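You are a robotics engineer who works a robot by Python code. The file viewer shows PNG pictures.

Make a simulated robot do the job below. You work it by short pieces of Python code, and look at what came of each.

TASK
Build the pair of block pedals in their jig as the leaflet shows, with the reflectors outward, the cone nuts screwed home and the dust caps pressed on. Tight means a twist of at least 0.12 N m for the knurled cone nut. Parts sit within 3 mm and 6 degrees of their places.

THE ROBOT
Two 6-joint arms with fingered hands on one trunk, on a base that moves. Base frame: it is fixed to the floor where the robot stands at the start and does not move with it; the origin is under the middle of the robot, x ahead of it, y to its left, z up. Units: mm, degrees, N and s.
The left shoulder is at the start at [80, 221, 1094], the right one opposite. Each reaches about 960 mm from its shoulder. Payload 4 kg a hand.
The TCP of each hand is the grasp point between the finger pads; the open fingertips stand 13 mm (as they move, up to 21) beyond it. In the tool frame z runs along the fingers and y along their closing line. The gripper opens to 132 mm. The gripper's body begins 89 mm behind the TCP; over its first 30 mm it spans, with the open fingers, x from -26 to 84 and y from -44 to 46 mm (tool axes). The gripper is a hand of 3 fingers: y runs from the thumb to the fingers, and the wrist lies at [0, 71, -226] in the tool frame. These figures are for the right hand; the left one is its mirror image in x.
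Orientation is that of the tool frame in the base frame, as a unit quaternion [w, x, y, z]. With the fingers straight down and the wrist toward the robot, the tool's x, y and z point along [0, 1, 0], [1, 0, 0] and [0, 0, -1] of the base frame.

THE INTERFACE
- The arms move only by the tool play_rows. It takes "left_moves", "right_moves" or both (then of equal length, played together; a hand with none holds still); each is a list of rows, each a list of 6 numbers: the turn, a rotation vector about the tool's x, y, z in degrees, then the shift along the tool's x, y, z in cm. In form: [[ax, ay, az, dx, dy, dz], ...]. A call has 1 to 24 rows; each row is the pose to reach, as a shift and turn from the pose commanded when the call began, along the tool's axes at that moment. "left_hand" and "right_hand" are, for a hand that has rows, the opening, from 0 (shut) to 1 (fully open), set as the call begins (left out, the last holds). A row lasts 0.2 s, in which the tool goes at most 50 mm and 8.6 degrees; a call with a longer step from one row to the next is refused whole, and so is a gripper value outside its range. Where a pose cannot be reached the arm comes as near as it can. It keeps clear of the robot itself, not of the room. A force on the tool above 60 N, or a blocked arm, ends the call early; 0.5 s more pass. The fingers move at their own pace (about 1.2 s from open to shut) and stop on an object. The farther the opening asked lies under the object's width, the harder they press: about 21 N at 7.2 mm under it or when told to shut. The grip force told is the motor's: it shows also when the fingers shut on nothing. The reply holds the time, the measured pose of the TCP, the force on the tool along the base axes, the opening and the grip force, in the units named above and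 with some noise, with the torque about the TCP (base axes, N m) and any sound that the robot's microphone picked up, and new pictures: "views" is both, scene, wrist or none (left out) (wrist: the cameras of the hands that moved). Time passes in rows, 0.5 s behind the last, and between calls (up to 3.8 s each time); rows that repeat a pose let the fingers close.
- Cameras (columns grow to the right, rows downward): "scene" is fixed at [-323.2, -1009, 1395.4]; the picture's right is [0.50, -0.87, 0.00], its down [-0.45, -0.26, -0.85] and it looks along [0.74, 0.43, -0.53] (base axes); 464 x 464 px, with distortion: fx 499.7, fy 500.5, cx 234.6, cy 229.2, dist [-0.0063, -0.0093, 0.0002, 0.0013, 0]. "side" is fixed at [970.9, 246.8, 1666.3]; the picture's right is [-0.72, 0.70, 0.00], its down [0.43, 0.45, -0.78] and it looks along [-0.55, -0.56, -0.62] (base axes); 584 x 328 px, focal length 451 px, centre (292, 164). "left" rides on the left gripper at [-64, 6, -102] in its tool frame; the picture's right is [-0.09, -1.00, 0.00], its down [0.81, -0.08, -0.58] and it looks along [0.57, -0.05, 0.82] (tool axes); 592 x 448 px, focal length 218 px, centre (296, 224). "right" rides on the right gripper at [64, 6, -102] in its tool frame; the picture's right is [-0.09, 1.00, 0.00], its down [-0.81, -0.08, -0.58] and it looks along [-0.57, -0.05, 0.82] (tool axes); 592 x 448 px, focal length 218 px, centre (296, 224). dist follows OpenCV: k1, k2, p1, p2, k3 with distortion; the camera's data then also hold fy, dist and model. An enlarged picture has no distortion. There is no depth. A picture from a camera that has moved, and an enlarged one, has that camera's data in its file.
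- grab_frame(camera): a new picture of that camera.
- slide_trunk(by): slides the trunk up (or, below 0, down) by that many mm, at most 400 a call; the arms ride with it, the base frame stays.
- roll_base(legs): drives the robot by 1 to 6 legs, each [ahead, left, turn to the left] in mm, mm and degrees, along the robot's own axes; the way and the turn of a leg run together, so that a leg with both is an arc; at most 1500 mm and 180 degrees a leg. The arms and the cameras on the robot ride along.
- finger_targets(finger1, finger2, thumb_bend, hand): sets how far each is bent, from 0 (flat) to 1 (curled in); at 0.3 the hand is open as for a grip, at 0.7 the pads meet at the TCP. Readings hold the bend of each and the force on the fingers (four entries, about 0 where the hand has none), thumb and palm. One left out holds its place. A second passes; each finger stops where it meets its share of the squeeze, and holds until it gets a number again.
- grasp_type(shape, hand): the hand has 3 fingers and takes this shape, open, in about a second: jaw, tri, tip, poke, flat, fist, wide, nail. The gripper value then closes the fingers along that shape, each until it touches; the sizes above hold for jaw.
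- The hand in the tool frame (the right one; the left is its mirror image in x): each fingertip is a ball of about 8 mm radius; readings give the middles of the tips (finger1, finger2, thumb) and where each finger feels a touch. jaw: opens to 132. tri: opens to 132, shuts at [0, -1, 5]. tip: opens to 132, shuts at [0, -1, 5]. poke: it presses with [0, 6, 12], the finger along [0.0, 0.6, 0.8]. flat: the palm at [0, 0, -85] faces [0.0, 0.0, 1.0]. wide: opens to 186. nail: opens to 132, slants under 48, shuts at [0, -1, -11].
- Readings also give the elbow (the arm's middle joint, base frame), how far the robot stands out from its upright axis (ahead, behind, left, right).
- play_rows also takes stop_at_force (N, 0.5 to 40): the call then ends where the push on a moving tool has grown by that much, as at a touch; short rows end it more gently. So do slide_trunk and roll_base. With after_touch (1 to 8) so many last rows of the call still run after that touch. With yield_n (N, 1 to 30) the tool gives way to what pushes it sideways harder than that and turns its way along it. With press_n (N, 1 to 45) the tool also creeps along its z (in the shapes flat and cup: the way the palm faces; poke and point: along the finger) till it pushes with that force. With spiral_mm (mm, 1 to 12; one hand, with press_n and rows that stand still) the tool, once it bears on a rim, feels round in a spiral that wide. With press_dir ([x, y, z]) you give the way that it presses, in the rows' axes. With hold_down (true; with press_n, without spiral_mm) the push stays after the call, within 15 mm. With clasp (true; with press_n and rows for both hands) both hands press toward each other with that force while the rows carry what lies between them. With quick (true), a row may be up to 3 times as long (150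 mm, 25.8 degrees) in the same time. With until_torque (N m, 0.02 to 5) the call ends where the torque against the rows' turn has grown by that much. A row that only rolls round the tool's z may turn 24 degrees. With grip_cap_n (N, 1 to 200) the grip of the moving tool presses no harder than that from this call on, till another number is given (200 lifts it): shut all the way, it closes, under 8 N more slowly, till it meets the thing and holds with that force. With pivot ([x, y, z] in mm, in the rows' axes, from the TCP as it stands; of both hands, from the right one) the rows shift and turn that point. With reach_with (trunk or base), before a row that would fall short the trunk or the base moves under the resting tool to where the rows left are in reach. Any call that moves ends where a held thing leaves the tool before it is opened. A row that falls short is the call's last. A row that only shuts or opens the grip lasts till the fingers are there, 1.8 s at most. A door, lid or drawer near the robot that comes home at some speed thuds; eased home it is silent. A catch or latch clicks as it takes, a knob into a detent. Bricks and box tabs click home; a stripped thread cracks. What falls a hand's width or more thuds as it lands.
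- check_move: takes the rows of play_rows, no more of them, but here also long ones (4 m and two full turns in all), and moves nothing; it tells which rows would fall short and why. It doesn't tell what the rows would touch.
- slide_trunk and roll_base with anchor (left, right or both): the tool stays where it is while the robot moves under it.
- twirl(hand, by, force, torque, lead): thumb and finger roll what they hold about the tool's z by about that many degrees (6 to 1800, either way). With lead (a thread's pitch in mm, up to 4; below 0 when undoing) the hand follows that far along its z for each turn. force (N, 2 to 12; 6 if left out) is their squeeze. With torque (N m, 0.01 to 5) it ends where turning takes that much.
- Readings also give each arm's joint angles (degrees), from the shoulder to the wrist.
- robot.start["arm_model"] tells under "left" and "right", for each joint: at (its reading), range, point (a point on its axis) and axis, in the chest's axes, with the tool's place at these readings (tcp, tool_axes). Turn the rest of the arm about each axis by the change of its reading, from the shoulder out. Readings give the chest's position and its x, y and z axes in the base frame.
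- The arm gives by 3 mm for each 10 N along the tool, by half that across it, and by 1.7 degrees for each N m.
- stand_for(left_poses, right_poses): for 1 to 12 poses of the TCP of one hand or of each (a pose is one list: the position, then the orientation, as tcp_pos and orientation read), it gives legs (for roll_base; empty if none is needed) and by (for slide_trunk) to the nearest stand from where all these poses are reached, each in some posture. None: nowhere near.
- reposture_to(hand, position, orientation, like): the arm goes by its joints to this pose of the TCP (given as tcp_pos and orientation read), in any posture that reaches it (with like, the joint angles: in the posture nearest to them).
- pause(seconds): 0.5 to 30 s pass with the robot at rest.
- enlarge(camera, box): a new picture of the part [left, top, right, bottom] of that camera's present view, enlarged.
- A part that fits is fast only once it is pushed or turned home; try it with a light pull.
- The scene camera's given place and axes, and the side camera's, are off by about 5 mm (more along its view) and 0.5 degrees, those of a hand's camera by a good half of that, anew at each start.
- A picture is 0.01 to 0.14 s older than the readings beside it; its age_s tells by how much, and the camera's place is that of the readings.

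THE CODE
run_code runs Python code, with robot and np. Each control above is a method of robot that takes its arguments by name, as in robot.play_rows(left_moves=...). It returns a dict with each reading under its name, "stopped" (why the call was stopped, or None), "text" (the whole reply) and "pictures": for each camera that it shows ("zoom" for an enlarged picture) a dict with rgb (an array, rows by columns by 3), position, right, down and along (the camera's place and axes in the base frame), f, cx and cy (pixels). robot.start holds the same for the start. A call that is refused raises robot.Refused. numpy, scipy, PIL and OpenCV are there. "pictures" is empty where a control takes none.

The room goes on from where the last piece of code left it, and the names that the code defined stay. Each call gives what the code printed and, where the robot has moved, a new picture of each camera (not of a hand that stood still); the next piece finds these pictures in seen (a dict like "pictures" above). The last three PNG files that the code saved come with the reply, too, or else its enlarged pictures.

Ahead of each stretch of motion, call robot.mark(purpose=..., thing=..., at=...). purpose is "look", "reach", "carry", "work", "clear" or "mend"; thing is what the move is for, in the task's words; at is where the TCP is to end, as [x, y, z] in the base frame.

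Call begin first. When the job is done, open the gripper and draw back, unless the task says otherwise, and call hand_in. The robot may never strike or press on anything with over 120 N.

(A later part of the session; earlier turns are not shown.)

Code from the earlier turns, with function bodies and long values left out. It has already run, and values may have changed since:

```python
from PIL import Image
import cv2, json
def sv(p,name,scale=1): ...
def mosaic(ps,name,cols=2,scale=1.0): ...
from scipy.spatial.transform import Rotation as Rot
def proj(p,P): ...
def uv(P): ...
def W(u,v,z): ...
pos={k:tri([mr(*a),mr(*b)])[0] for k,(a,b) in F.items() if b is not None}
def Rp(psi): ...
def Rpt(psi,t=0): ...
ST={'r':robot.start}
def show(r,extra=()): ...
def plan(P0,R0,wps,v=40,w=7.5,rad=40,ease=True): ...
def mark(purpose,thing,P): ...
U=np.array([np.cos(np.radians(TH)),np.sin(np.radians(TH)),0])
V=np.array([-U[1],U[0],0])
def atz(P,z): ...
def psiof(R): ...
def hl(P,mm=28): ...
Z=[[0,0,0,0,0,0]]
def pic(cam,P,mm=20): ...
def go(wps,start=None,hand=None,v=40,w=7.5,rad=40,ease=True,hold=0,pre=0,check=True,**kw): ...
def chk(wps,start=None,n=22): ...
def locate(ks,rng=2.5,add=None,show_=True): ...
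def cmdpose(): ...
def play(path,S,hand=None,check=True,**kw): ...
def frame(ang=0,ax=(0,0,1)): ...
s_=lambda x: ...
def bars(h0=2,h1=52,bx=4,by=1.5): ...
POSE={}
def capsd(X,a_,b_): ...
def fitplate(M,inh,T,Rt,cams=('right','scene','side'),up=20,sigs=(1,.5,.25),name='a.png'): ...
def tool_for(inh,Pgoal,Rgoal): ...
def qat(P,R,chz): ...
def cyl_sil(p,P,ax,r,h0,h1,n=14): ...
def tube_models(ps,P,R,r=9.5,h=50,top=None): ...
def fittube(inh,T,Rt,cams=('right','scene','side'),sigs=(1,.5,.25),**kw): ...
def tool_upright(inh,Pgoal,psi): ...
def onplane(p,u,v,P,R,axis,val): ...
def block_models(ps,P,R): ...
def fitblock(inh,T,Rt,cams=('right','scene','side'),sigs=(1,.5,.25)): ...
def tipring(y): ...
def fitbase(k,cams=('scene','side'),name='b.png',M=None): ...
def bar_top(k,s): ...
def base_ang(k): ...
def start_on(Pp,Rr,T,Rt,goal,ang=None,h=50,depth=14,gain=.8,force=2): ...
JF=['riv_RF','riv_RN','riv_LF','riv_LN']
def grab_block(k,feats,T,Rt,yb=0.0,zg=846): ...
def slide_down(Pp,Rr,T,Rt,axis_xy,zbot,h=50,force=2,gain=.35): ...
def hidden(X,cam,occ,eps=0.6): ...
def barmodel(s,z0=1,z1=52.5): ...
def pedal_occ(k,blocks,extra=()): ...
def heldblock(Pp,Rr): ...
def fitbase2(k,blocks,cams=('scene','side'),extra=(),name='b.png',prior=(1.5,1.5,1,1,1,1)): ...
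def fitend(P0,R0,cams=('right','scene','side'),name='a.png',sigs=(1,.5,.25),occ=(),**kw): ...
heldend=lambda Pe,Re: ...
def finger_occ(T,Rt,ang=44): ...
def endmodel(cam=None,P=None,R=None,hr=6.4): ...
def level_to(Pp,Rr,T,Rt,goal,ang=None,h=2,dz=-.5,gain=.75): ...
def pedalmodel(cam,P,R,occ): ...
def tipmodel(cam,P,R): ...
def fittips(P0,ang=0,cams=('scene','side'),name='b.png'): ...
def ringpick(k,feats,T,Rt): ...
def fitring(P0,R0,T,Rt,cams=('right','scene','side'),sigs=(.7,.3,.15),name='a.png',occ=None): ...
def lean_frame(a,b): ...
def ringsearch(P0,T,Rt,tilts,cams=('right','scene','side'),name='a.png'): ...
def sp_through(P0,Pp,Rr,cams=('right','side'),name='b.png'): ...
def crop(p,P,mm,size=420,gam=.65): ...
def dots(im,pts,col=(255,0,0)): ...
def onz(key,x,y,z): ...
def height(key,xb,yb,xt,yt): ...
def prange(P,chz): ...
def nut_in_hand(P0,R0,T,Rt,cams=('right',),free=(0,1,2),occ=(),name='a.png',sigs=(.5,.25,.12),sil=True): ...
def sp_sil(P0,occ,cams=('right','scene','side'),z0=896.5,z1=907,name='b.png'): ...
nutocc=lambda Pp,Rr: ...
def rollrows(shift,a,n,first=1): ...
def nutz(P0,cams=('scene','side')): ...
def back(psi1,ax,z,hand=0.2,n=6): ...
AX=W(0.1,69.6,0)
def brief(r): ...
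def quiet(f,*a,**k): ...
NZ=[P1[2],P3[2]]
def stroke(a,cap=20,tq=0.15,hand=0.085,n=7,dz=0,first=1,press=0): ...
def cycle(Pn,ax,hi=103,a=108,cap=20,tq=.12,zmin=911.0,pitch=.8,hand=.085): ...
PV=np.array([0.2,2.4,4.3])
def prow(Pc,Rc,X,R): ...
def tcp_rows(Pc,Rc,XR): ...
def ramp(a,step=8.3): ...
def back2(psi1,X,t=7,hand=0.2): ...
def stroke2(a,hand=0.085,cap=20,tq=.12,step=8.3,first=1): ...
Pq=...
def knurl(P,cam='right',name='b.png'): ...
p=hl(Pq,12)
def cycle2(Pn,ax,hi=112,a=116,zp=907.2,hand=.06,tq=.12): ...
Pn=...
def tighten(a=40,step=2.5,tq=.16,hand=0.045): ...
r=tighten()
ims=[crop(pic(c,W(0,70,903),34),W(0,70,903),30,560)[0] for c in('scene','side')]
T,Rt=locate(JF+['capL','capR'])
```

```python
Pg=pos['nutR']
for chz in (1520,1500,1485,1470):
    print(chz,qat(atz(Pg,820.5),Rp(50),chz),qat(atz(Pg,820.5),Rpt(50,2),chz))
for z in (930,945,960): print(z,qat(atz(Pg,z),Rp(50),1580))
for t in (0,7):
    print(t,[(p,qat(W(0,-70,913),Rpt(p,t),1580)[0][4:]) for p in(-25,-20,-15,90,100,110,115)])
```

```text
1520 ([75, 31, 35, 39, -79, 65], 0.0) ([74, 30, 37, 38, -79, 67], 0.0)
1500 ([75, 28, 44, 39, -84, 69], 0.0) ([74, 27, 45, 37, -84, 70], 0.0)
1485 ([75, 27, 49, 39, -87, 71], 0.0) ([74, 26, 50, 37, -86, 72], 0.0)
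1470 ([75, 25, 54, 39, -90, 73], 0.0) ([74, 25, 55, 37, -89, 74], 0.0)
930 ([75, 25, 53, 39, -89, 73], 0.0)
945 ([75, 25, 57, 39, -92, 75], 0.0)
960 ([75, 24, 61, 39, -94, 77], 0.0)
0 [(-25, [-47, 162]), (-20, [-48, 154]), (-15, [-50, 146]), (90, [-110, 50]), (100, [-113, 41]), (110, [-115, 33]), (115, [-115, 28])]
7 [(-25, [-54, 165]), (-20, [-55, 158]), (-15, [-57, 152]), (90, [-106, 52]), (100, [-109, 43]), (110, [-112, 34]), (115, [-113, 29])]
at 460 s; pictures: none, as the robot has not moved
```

```python
S=cmdpose()
RH=Rpt(50,2); H=atz(Pg-RH@[0.2,2.4,4],906)
wps=[(atz(S[0],942),S[1],16),(W(8,-90,940),Rpt(58,4),40),(atz(H,925),RH,15),(H,RH)]
c=chk(wps,S); print(c); assert 'every row' in c
mark('clear','cone nut',atz(S[0],942))
show(robot.play_rows(right_moves=Z*2,right_hand=0.185))
mark('reach','cone nut',atz(H,820.5))
r=go(wps,start=S,v=40,w=7.5)
r=show(robot.slide_trunk(by=-60))
RF=['riv_RF','riv_RN','capR','nutR']
T,Rt=locate(RF); print(Rt.T@(Pg-T))
Pn,Rr,_=nut_in_hand(W(0,70,909),frame(0),T,Rt,cams=('scene','side'),free=(0,1,2,3,4),name='b.png')
POSE['endL']=fitend(W(0,70,890.7),frame(0),cams=('scene','side'),occ=nutocc(Pn,frame(0)),sigs=(.6,.3,.15))
```

```text
every row is in reach /8
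t 462.1 stop None | uvz [  1.45  72.84 911.1 ] psi 71.74 tilt uv [-2.74 -6.29] | F [-0.37 -0.15  0.1 ] T [0.01, 0.01, 0.01]
   gap 23.4 grip 0.1 tips [[12.0, 19.7, 5.0], [-12.6, 20.2, 5.2], [-0.5, -21.4, 4.8]] ff [0.0, 0.0, 0.0, 0.0, 0.1, 0.0] q [45.7, -4.8, 0.0, 91.4, 33.0, -90.3, 84.4] chest z 1579.7
   > right_mean force: [0.35, -0.15, -0.07]
   > right joints allow a turn about the tool's z of: [70.0, -50.0]
t 464.6 stop None | uvz [  37.24 -190.91  906.  ] psi 49.96 tilt uv [-1.17 -1.56] | F [-0.88  0.28 -0.2 ] T [-0.02, 0.01, 0.0]
   gap 24.1 grip 0.0 tips [[11.6, 20.1, 5.4], [-12.6, 20.2, 5.2], [-0.5, -21.4, 4.8]] ff [0.1, 0.0, 0.1, 0.0, 0.1, 0.0] q [74.0, 25.9, 0.0, 49.5, 37.4, -85.3, 72.0] chest z 1578.6
   > right joints allow a turn about the tool's z of: [80.0, -40.0]
t 466.0 stop None | uvz [  37.35 -191.95  847.  ] psi 49.96 tilt uv [-1.17 -1.56] | F [ 0.33  0.25 -0.2 ] T [0.0, 0.0, -0.03]
   gap 24.1 grip 0.0 tips [[11.6, 20.1, 5.4], [-12.6, 20.2, 5.2], [-0.5, -21.4, 4.8]] ff [0.1, 0.0, 0.0, 0.0, 0.0, 0.0] q [74.0, 25.9, 0.0, 49.5, 37.4, -85.2, 72.0] chest z 1519.3
located [  37.26 -191.72  846.67] psi 50.02 tilt [-1.24 -1.68] corr [ 0.03  0.34 -0.04] res {'riv_RN': 0.09, 'capR': 0.01, 'nutR': 0.09}
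[ 0.9   2.22 28.3 ]
  fit3 [  0.11  70.05 908.95] lean [0.17 0.45] ang -0.00 scores [1.22 0.98]
  in tool [-196.51 -174.34  -69.09] [1 1]
  fit3 [  0.18  70.41 890.59] lean [-0.16 -0.04] ang 0.31 scores [1.46 1.45]
at 466 s; pictures: scene, right, left, side, b.png, a.png
```

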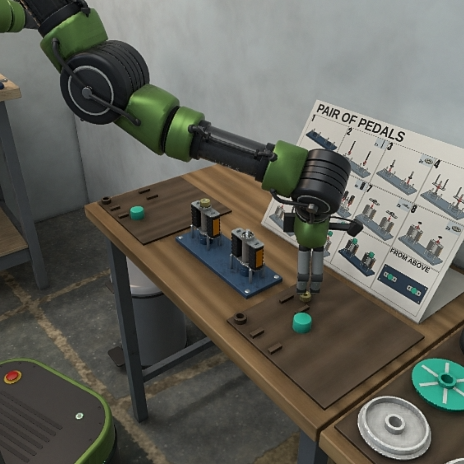

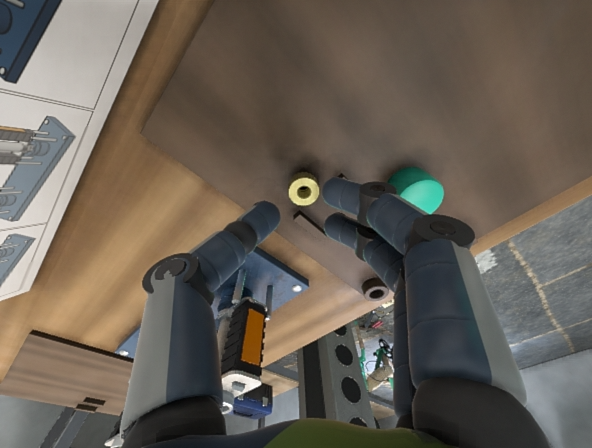

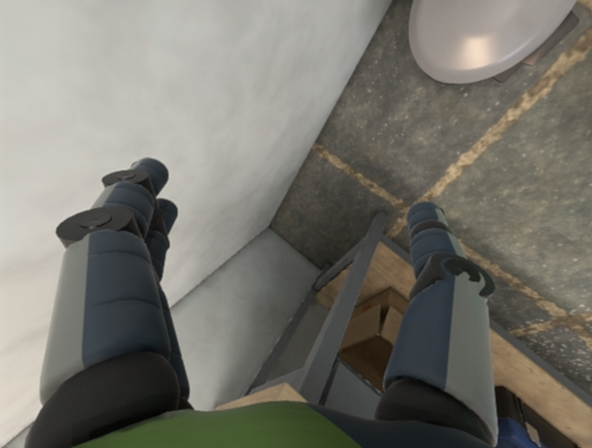

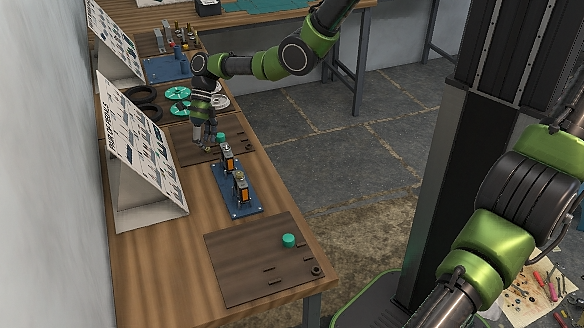

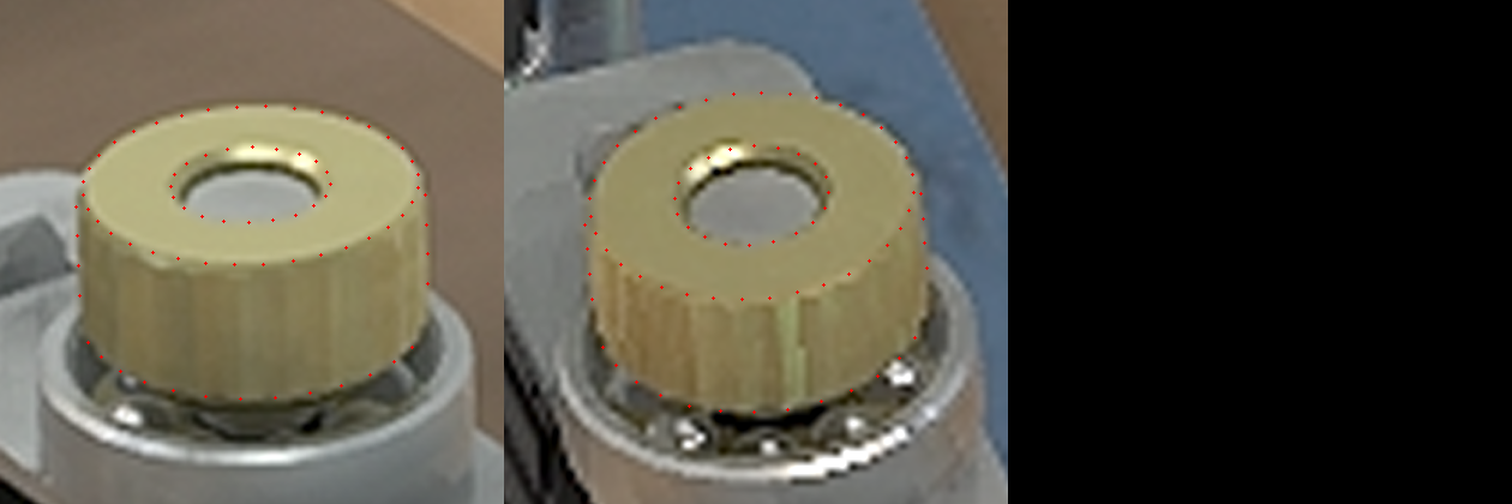

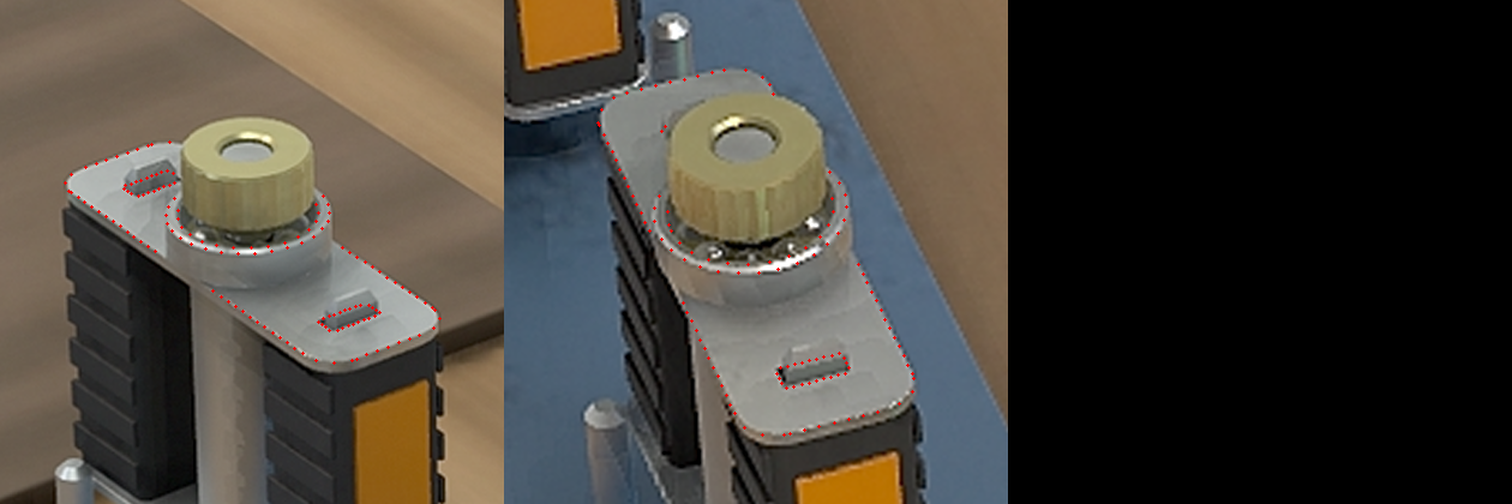

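```python
G=atz(Pg-Rt@[0.2,2.4,3.5],821.5); G=T+np.r_[(G-T)[:2]*.7,(G-T)[2]]
G1=atz(G,830)
path=plan(T,Rt,[(G1,Rt)],v=5,ease=False)+plan(G1,Rt,[(G,Rt)],v=2.8,ease=False)
r=play(path,(T,Rt),stop_at_force=2.2)
T,Rt=locate(RF); d=Rt.T@(Pg-T); print('nut top in tool',d)
ims=[crop(pic(c,Pg,40),Pg,36,520)[0] for c in('right','scene','side')]; mosaic(ims,'b.png',3)
```

```text
t 468.5 stop stopped in row 8 (right hand): the force on the tool changed by as much as was asked; the commanded pose now lies on the row's line, as far along as the tool got | uvz [  38.32 -192.73  821.9 ] psi 49.96 tilt uv [-1.17 -1.56] | F [-0.3  0.2  0.5] T [0.01, 0.03, -0.04]
   gap 25.1 grip 0.0 tips [[11.6, 20.1, 5.4], [-12.6, 20.2, 5.2], [-0.5, -21.4, 4.8]] ff [0.0, 0.1, 0.1, 0.0, 0.6, 0.0] q [74.0, 29.2, 0.0, 39.3, 37.9, -79.8, 67.8] chest z 1519.4
   > right_touch: [-, -, [-1.0, -22.8, 14.9]]
   > right joints allow a turn about the tool's z of: [80.0, -20.0]
   > stopped in row 8 (right hand): the force on the tool changed by as much as was asked; the commanded pose now lies on the row's line, as far along as the tool got
located [  38.44 -192.78  821.07] psi 49.99 tilt [-1.24 -1.59] corr [-0.22 -0.16 -0.55] res {'riv_RN': 0.08, 'nutR': 0.05}
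nut top in tool [-0.63  3.11  2.71]
at 469 s; pictures: scene, right, side, b.png
```

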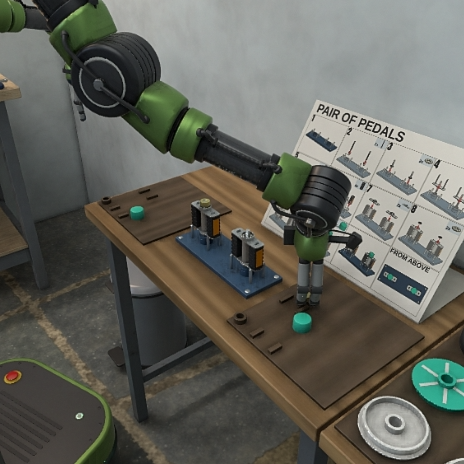

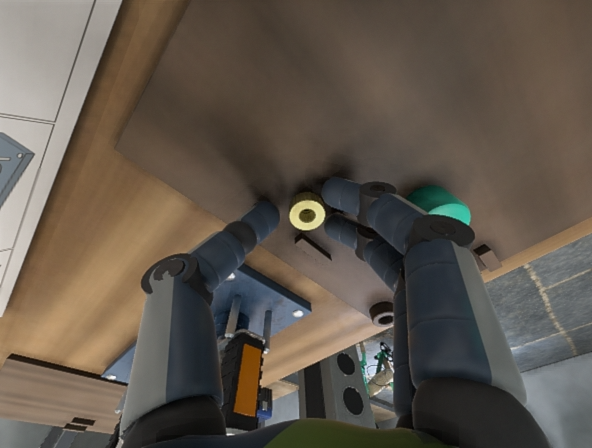

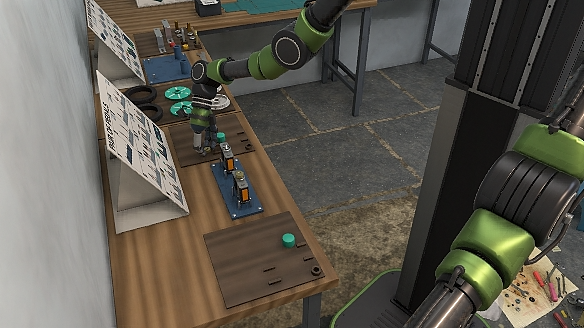

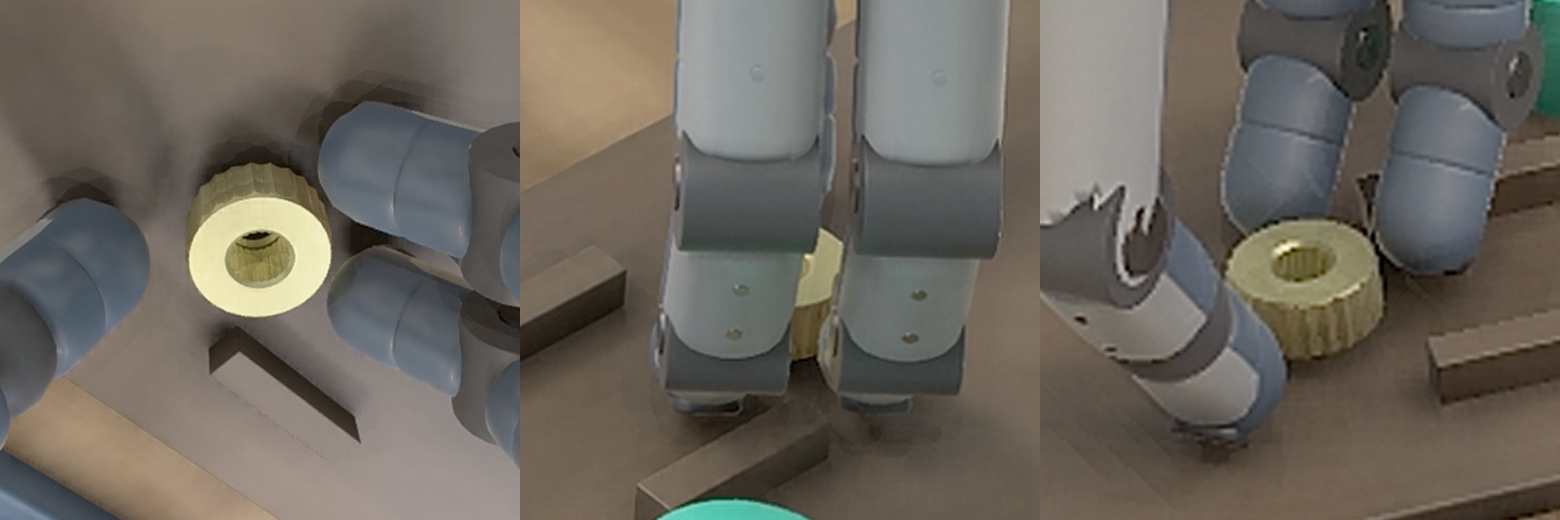

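```python
r=show(robot.play_rows(right_moves=Z*3,right_hand=0.0,grip_cap_n=7,press_n=2))
T,Rt=locate(['riv_RF','riv_RN','capR'])
Pp,Rr,inh=nut_in_hand(T+Rt@[0,2.5,2.4],frame(0),T,Rt,cams=('right','side'),free=(0,1,2,3,4),occ=finger_occ(T,Rt),sigs=(.6,.3,.15))
```

```text
t 471.1 stop None | uvz [  38.01 -192.76  821.6 ] psi 49.96 tilt uv [-1.17 -1.56] | F [-1.22  0.58  0.5 ] T [0.04, 0.01, 0.04]
   gap 10.8 grip 7.2 tips [[11.6, 13.8, 5.0], [-11.8, 13.1, 4.7], [0.3, -14.3, 3.8]] ff [3.7, 3.3, 0.0, 0.1, 7.5, 0.0] q [74.0, 29.3, 0.0, 39.1, 37.9, -79.7, 67.7] chest z 1519.3
   > right_mean force: [-0.78, 0.5, 2.85]
   > right_touch: [[8.2, 9.6, 5.6], [-7.1, 9.5, 5.5], [-1.6, -8.2, 4.6]]
   > right joints allow a turn about the tool's z of: [80.0, -20.0]
located [  38.26 -192.78  820.88] psi 49.99 tilt [-1.24 -1.6 ] corr [-0.1  -0.21 -0.43] res {'riv_RN': 0.07, 'capR': 0.04}
  fit3 [  36.76 -195.03  818.51] lean [-0.64 -0.45] ang -0.00 scores [1.94 0.98]
  in tool [0.3  2.6  2.46] [1 1]
at 471 s; pictures: scene, right, side, a.png
```

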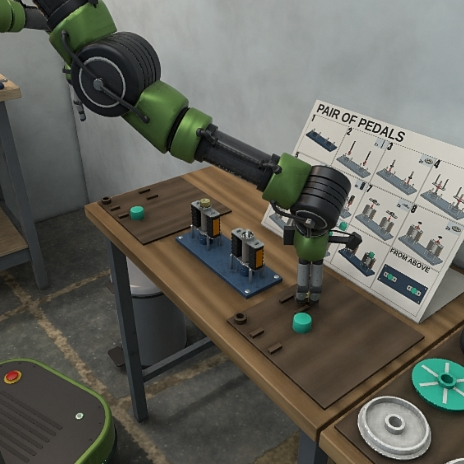

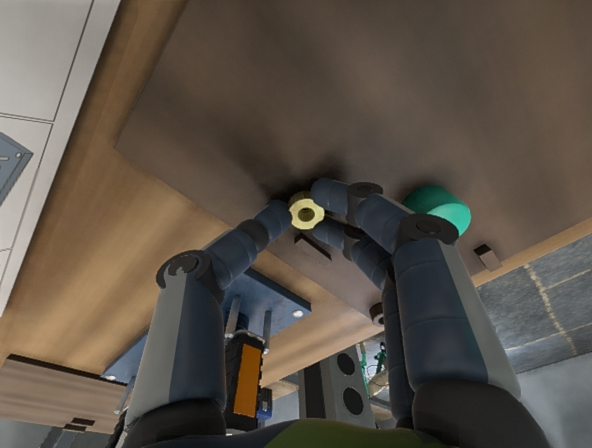

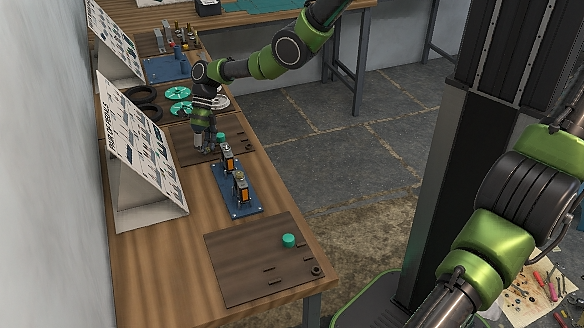

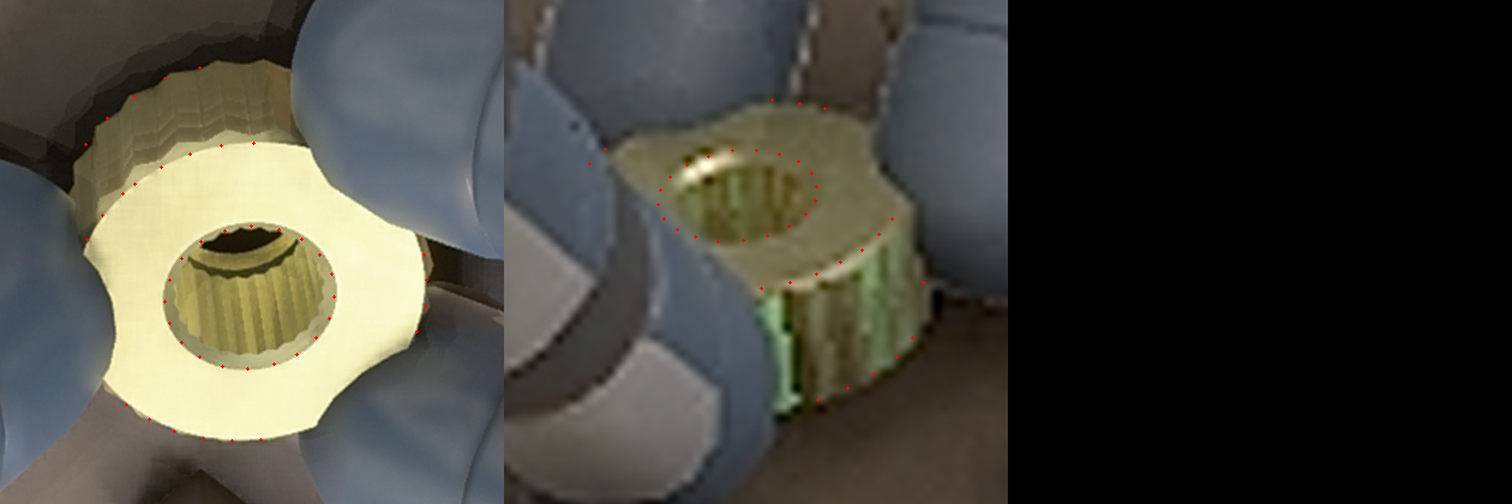

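```python
spR=W(0,-69.9,907.7)
mark('carry','cone nut',atz(spR,922))
r=show(robot.slide_trunk(by=61))
assert min(r['right_finger forces'][k] for k in(0,1,4))>1.5
S=cmdpose()
G,RG=tool_upright(inh,atz(spR,923.5),90); print(uv(G),np.degrees([RG[:,2]@U,RG[:,2]@V]))
wps=[(W(28,-165,925),Rpt(62,2.3),30),(W(3,-85,938),RG,14),(atz(G,G[2]+5),RG,5),(G,RG)]
print(chk(wps,S))
r=go(wps,start=S,v=30,w=7)
T,Rt=locate(JF+['capL','capR'])
Pp,Rr,inh=nut_in_hand(T+Rt@inh[0],Rt@inh[1],T,Rt,cams=('right','scene','side'),free=(0,1,2,3,4),occ=finger_occ(T,Rt),sigs=(.8,.4,.15))
spR2=sp_sil(spR,finger_occ(T,Rt)+nutocc(Pp,Rr))
```

```text
t 472.4 stop None | uvz [  38.74 -193.21  882.1 ] psi 49.96 tilt uv [-1.17 -1.56] | F [0.5 0.1 0.7] T [0.02, 0.02, -0.02]
   gap 10.7 grip 6.9 tips [[11.6, 13.8, 5.0], [-11.8, 13.1, 4.7], [0.3, -14.3, 3.8]] ff [3.4, 3.1, 0.0, 0.1, 6.1, 0.0] q [74.0, 28.9, 0.0, 40.1, 37.9, -80.1, 68.0] chest z 1578.7
   > right_touch: [[7.9, 9.5, 5.2], [-6.5, 9.2, 4.3], [-0.5, -7.8, 3.6]]
[ -0.29 -67.18 925.83] [-0.12 -2.78]
every row is in reach /7
t 474.6 stop None | uvz [ -0.14 -67.27 926.6 ] psi 90.02 tilt uv [ 0.09 -2.79] | F [-0.11 -0.26  0.4 ] T [-0.01, -0.01, 0.02]
   gap 10.5 grip 6.9 tips [[11.6, 13.8, 5.0], [-11.8, 13.1, 4.7], [0.3, -14.3, 3.8]] ff [3.4, 3.1, 0.0, 0.0, 6.1, 0.0] q [64.4, 9.5, 0.0, 76.9, 28.9, -110.6, 52.4] chest z 1579.3
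   > right_touch: [[8.4, 8.9, 4.4], [-7.2, 8.1, 4.6], [-0.4, -6.8, 3.2]]
   > right joints allow a turn about the tool's z of: [120.0, -10.0]
located [ -0.5  -65.79 925.61] psi 90.07 tilt [ 0.07 -2.75] corr [-0.16  1.41 -1.04] res {'riv_RF': 0.07, 'riv_LF': 0.01, 'capR': 0.11}
  fit3 [  0.03 -68.38 923.28] lean [-0.67  0.53] ang 40.09 scores [1.82 1.15 1.02]
  in tool [0.52 2.47 2.46] [1.   0.25 0.58]
  fit3 [  0.23 -69.42 907.7 ] lean [0. 0.] ang 0.00 scores [0.44 1.45 1.67]
[0.0, 1, 0.5]
at 475 s; pictures: scene, right, left, side, a.png, b.png
```

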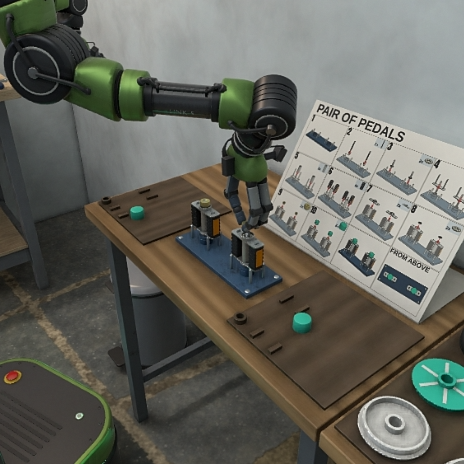

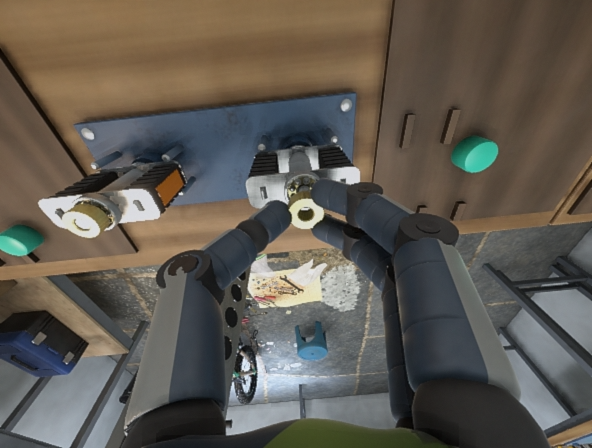

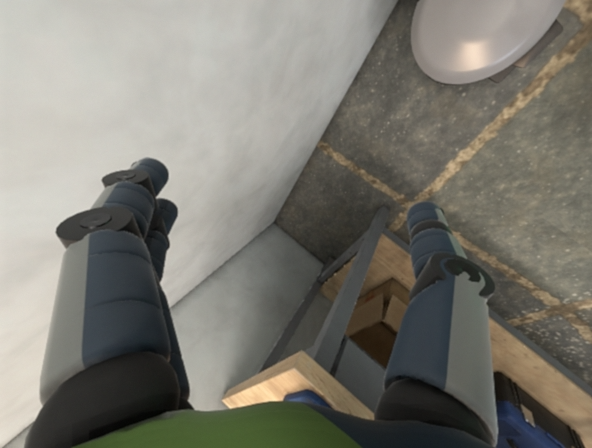

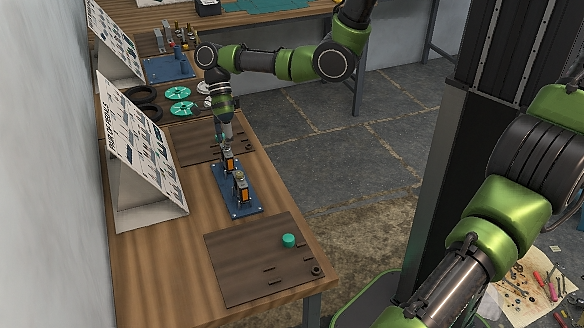

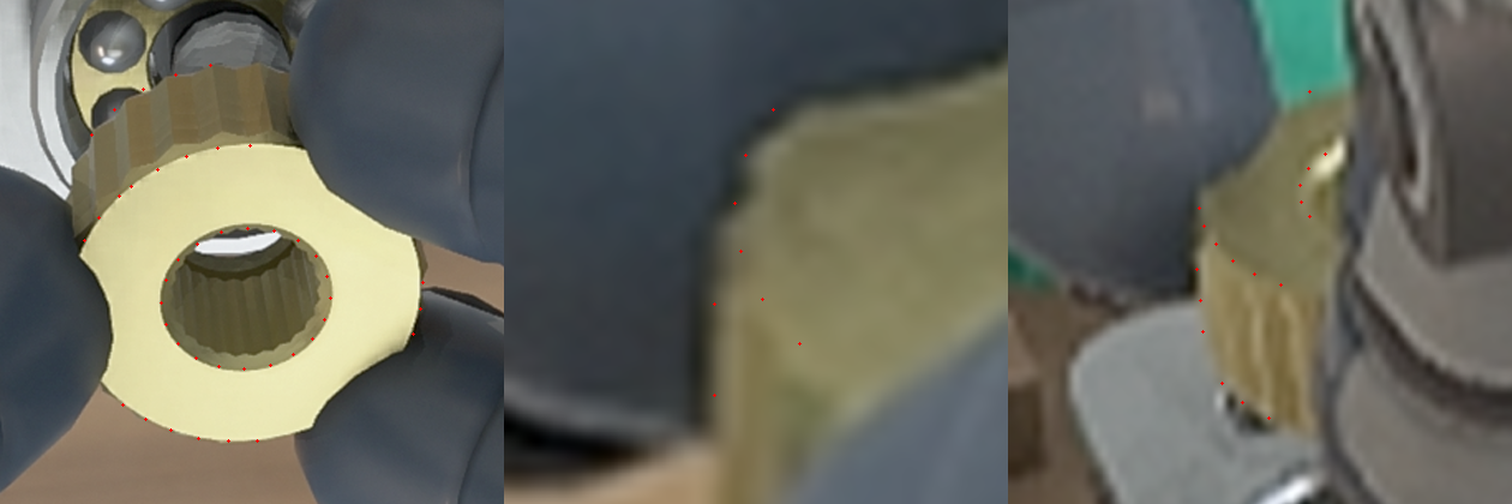

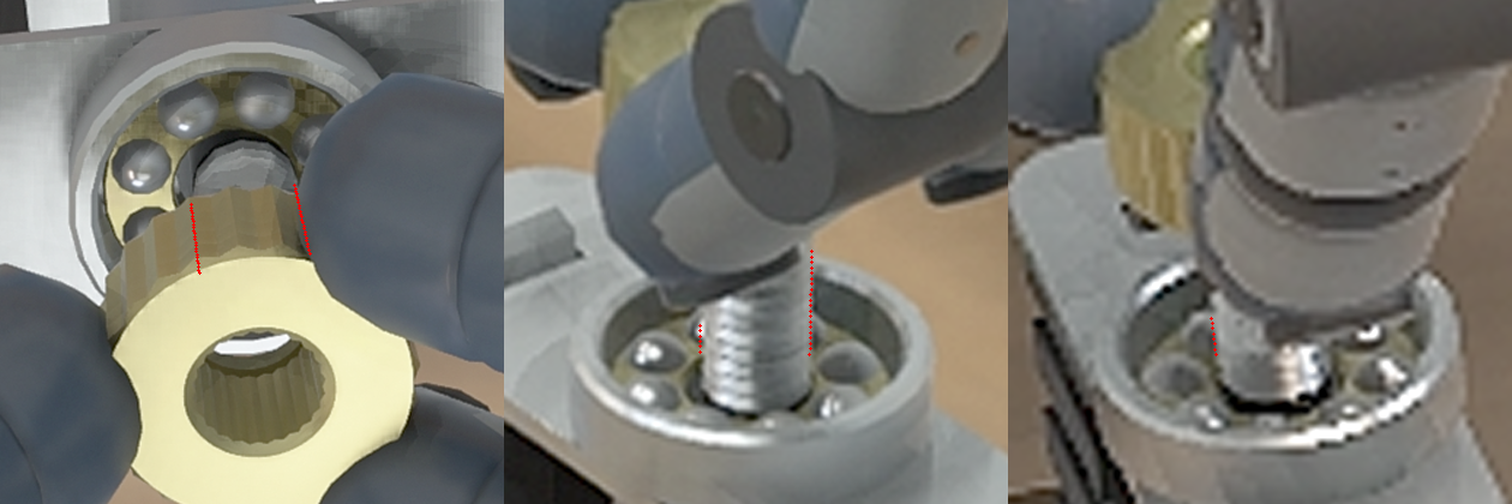

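```python
G1=T+V*(-1.0)+[0,0,-1.5]
path=plan(T,Rt,[(G1,Rt)],v=.9,ease=False)+plan(G1,Rt,[(G1+[0,0,-10],Rt)],v=1.5,ease=False)
r=play(path,(T,Rt),stop_at_force=2)
T,Rt=locate(JF+['capL','capR'])
Pp,Rr,inh=nut_in_hand(T+Rt@inh[0],Rt@inh[1],T,Rt,cams=('right','scene','side'),free=(0,1,2,3,4),occ=finger_occ(T,Rt),sigs=(.8,.4,.15))
```

```text
t 477.4 stop stopped in row 10 (right hand): the force on the tool changed by as much as was asked; the commanded pose now lies on the row's line, as far along as the tool got | uvz [  0.04 -66.66 914.7 ] psi 90.02 tilt uv [ 0.09 -2.79] | F [-0.08  0.18  0.7 ] T [-0.03, -0.01, -0.02]
   gap 11.0 grip 7.0 tips [[12.6, 13.4, 5.4], [-12.2, 12.1, 4.6], [0.3, -14.3, 3.8]] ff [4.4, 3.3, 0.0, 0.0, 6.9, 0.0] q [64.6, 10.0, 0.0, 74.4, 28.5, -109.0, 51.3] chest z 1579.2
   > right_touch: [[8.4, 8.7, 4.3], [-7.7, 8.4, 5.4], [0.6, -7.2, 3.9]]
   > right joints allow a turn about the tool's z of: [120.0, -10.0]
   > stopped in row 10 (right hand): the force on the tool changed by as much as was asked; the commanded pose now lies on the row's line, as far along as the tool got
located [ -0.26 -67.43 915.22] psi 90.00 tilt [ 0.08 -2.68] corr [-0.89 -0.59  0.57] res {'riv_RF': 0.06, 'riv_LF': 0.08, 'capR': 0.11}
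  fit3 [  0.02 -69.65 913.12] lean [-1.83  1.72] ang 40.02 scores [1.79 1.38 1.12]
  in tool [0.27 2.13 2.2 ] [1.   0.2  0.62]
at 477 s; pictures: scene, right, side, a.png
```

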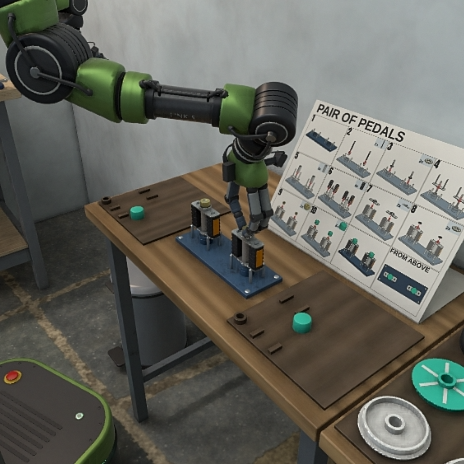

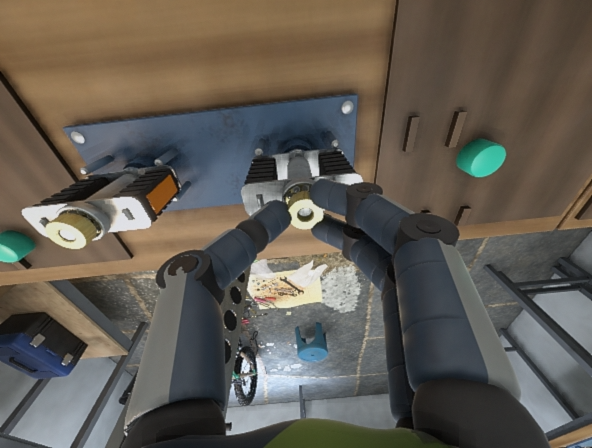

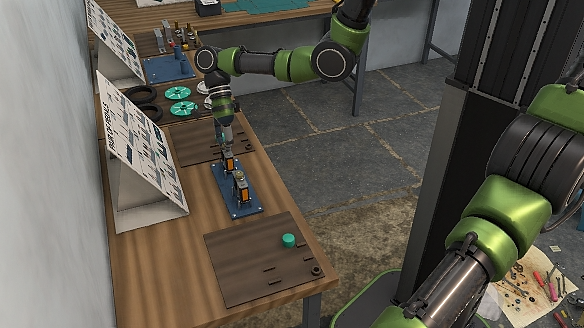

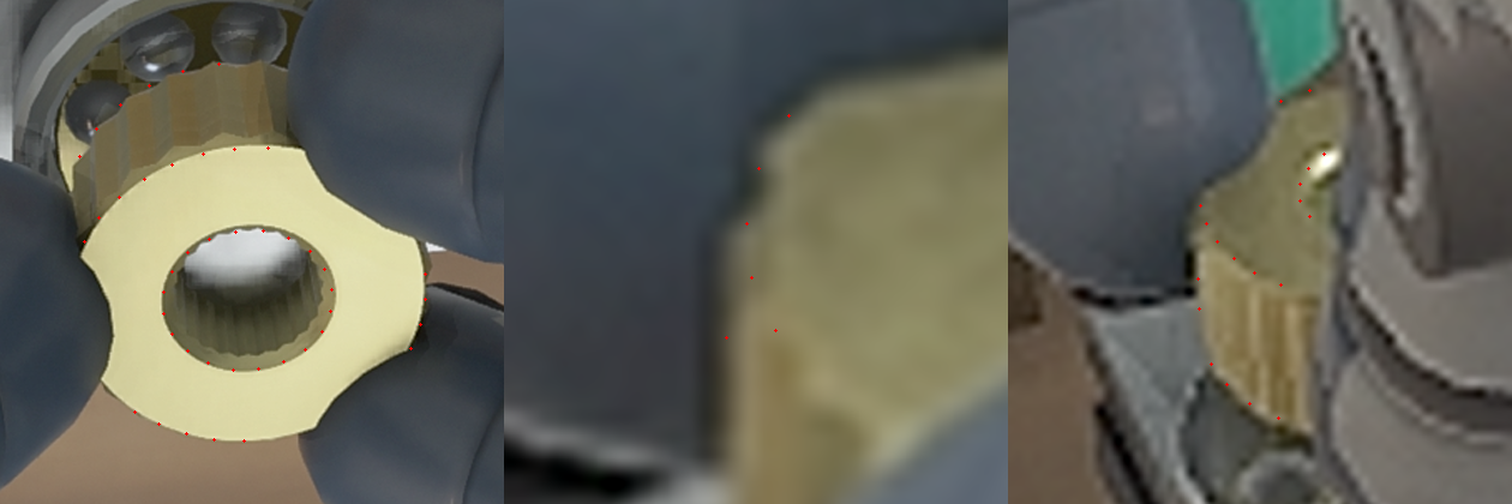

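```python
AXR=W(0.0,-69.9,0)
mark('work','cone nut',atz(AXR,913))
Pc,Rc=cmdpose(); X=Pc+Rc@PV
XR=[(X+[0,0,-.5-.25*s],Rot.from_euler('z',-110*s,degrees=True).as_matrix()@Rc) for s in ramp(110)]
c=robot.check_move(right_moves=tcp_rows(Pc,Rc,XR)); assert 'every row is in reach' in c['text'],c['text']
r=show(robot.play_rows(right_moves=[prow(Pc,Rc,*x) for x in XR],until_torque=.14,pivot=PV.tolist()))
PIV=np.array([0.2,2.6,0.])
def back(psi1,ax,z,hand=0.2,n=6):
    Pc,Rc=cmdpose(); R0=Rp(psiof(Rc)); sh=Rc.T@(atz(ax,z)-(Pc+Rc@PIV)); a=-(psi1-psiof(Rc))
    rows=rollrows(sh,a,n)
    if np.degrees(Rot.from_matrix(Rc.T@R0).magnitude())>.4:
        rows=[[float(x) for x in (Rot.from_matrix(Rc.T@R0)*Rot.from_euler('z',w[2],degrees=True)).as_rotvec(degrees=True)]+w[3:] for w in rows]
    c=robot.check_move(right_moves=rows); assert 'every row is in reach' in c['text'],c['text']
    return show(robot.play_rows(right_moves=rows,right_hand=hand,pivot=PIV.tolist()))
try:
    r=back(91,AXR,914.6)
except robot.Refused as e:
    print('refused',e); r=back2(91,atz(AXR,910.3),t=0)
Pn=nutz(W(0,-70,912.7)); NZR=[Pn[2]]
```

```text
t 480.9 stop None | uvz [  2.83 -70.48 915.7 ] psi -19.92 tilt uv [-2.62  0.91] | F [ 0.35  0.47 -0.2 ] T [-0.01, -0.01, 0.06]
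   gap 11.7 grip 7.7 tips [[12.6, 13.4, 5.4], [-11.7, 13.2, 4.4], [0.3, -14.3, 3.8]] ff [4.2, 3.6, 0.1, 0.1, 6.7, 0.0] q [61.1, -4.2, 0.0, 91.0, 14.3, -51.8, 156.1] chest z 1579.8
   > right_touch: [[7.2, 8.5, 4.5], [-6.9, 8.9, 4.7], [-0.3, -7.2, 3.9]]
   > right joints allow a turn about the tool's z of: [10.0, -120.0]
t 482.8 stop None | uvz [ -1.52 -69.15 915.4 ] psi 91.19 tilt uv [-0.16  0.2 ] | F [ 0.4  0.6 -0.4] T [-0.01, 0.0, 0.02]
   gap 25.8 grip 0.1 tips [[11.4, 20.7, 4.8], [-12.0, 20.7, 5.9], [-0.3, -21.6, 4.2]] ff [0.0, 0.0, 0.0, 0.0, 0.0, 0.0] q [65.7, 11.6, 0.0, 71.6, 29.7, -110.9, 49.5] chest z 1579.0
   > right joints allow a turn about the tool's z of: [120.0, -10.0]
  fit3 [ -0.08 -69.9  912.78] lean [0. 0.] ang 0.00 scores [1.22 1.18]
  in tool [1.03 1.57 1.83] [1 1]
at 483 s; pictures: scene, right, side, a.png
```

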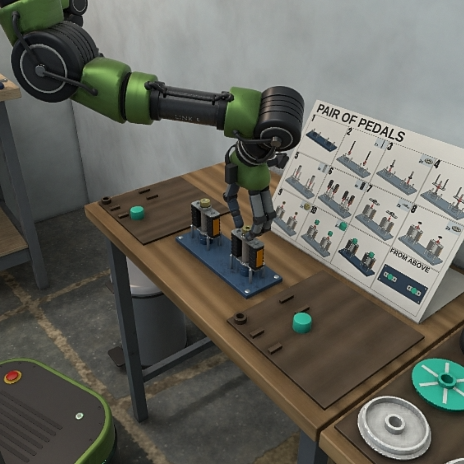

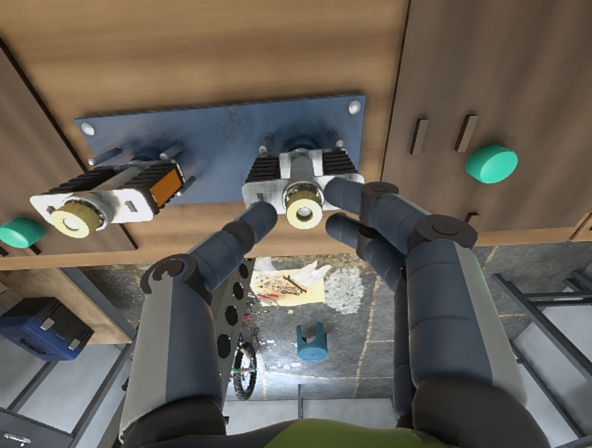

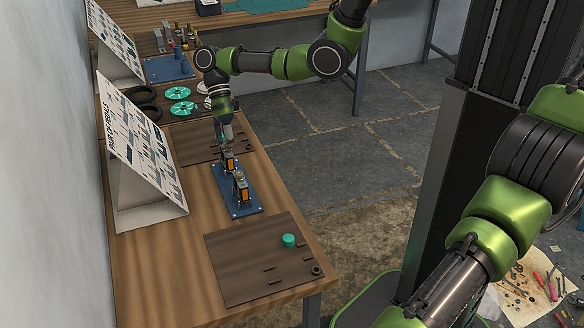

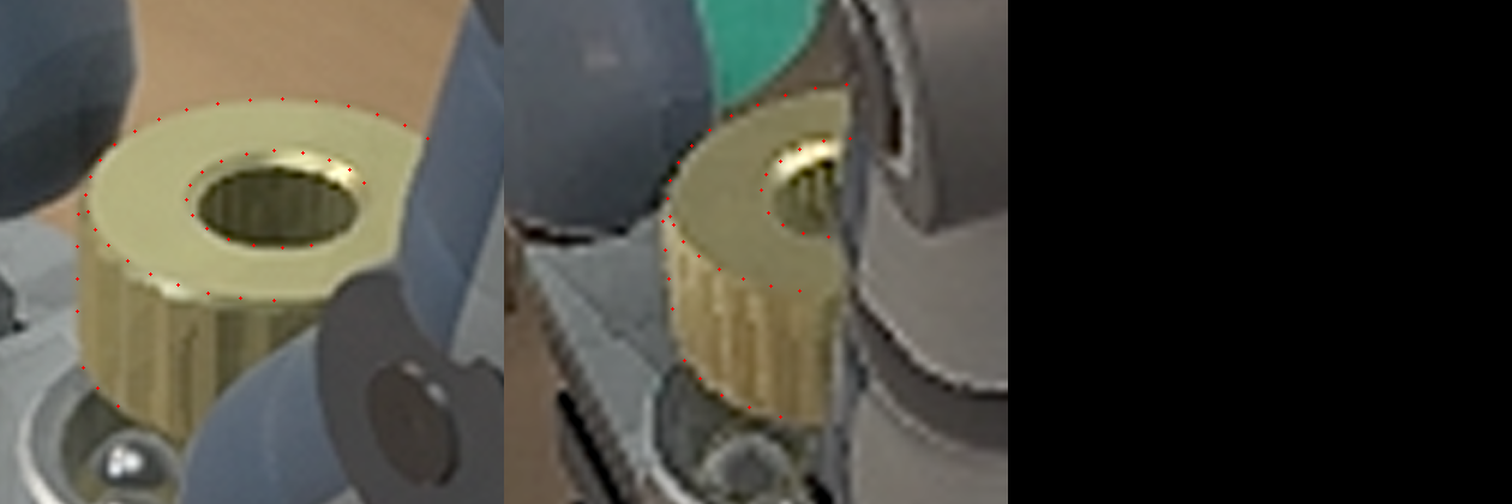

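```python
AXR=W(0.3,-69.6,0)
def cycle(Pn,ax,hi=92,a=115,cap=8,tq=.12,zmin=913.0,pitch=.8,hand=.06):
    r=quiet(stroke,a,cap=cap,tq=tq,hand=hand,dz=0); print('turn',brief(r))
    if r['stopped']: return None,r
    z=max(Pn[2]-pitch*a/360+1.6,zmin)
    r=quiet(back,hi,ax,z); Pn=quiet(nutz,Pn-[0,0,pitch*a/360]); print('   back z %.1f F'%r['right_tcp_pos'][2],r['right_wrist_force'],'nut',uv(Pn))
    return Pn,r
for i in range(6):
    Pq,r=cycle(Pn,AXR,a=114 if i==0 else 115)
    if Pq is None: break
    Pn=Pq; NZR.append(Pn[2])
    if len(NZR)>2 and NZR[-3]-NZR[-1]<0.2: print('no advance'); break
print(np.round(NZR,2))
```

```text
turn t 485.5 stop None uvz [  1.95 -70.19 915.  ] psi -22.9 F [-1.2, -0.3, -0.1] T [0.01, -0.02, 0.01] ff [2.5 2.6 3.6] touch [[8.3, 8.7, 4.9], [-7.3, 8.6, 5.3], [-1.0, -6.6, 4.1]]
   back z 912.9 F [0.4, 1.0, -0.6] nut [  0.06 -70.02 912.48]
turn t 490.5 stop None uvz [  4.86 -70.93 915.3 ] psi -22.8 F [-0.3, 0.7, -0.6] T [0.0, 0.0, -0.02] ff [2.8 4.  5.2] touch [[5.9, 8.9, 4.8], [-7.4, 7.9, 4.0], [0.9, -7.9, 2.9]]
   back z 913.9 F [-0.2, -0.5, 0.2] nut [  0.05 -70.09 912.15]
turn t 496.4 stop None uvz [  2.97 -69.01 912.7 ] psi -23.1 F [-0.3, 0.2, 0.2] T [0.02, 0.0, 0.03] ff [3.1 2.4 3.7] touch [[8.5, 8.6, 5.8], [-6.9, 8.3, 5.3], [-1.2, -7.3, 2.3]]
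   back z 913.4 F [-0.3, -0.5, -0.5] nut [  0.07 -69.98 911.91]
turn t 502.1 stop None uvz [  3.52 -70.84 912.9 ] psi -23.2 F [0.6, -0.6, -0.2] T [0.02, 0.0, 0.0] ff [2.6 4.  5.1] touch [[5.8, 10.3, 4.0], [-8.1, 8.5, 4.5], [1.8, -7.4, 3.5]]
   back z 913.2 F [-0.8, -0.6, -0.8] nut [  0.03 -70.06 911.6 ]
turn t 508.3 stop None uvz [  1.11 -71.3  912.8 ] psi -23.1 F [0.9, -0.7, 0.5] T [0.0, -0.03, 0.03] ff [4.6 2.8 5.7] touch [[8.3, 10.5, 5.8], [-6.7, 9.6, 4.6], [-0.8, -5.9, 3.4]]
   back z 911.6 F [-0.5, 0.4, -0.5] nut [ -0.07 -69.93 911.37]
turn t 514.3 stop None uvz [  3.56 -70.17 913.1 ] psi -23.1 F [0.1, -0.4, -0.5] T [0.02, 0.0, 0.02] ff [2.1 2.7 3. ] touch [[5.7, 10.1, 6.3], [-8.3, 8.6, 5.0], [-0.9, -7.1, 3.1]]
   back z 913.3 F [-0.5, -0.2, -0.1] nut [  0.01 -70.21 910.95]
[912.78 912.48 912.15 911.91 911.6  911.37 910.95]
at 517 s; pictures: scene, side, a.png
```

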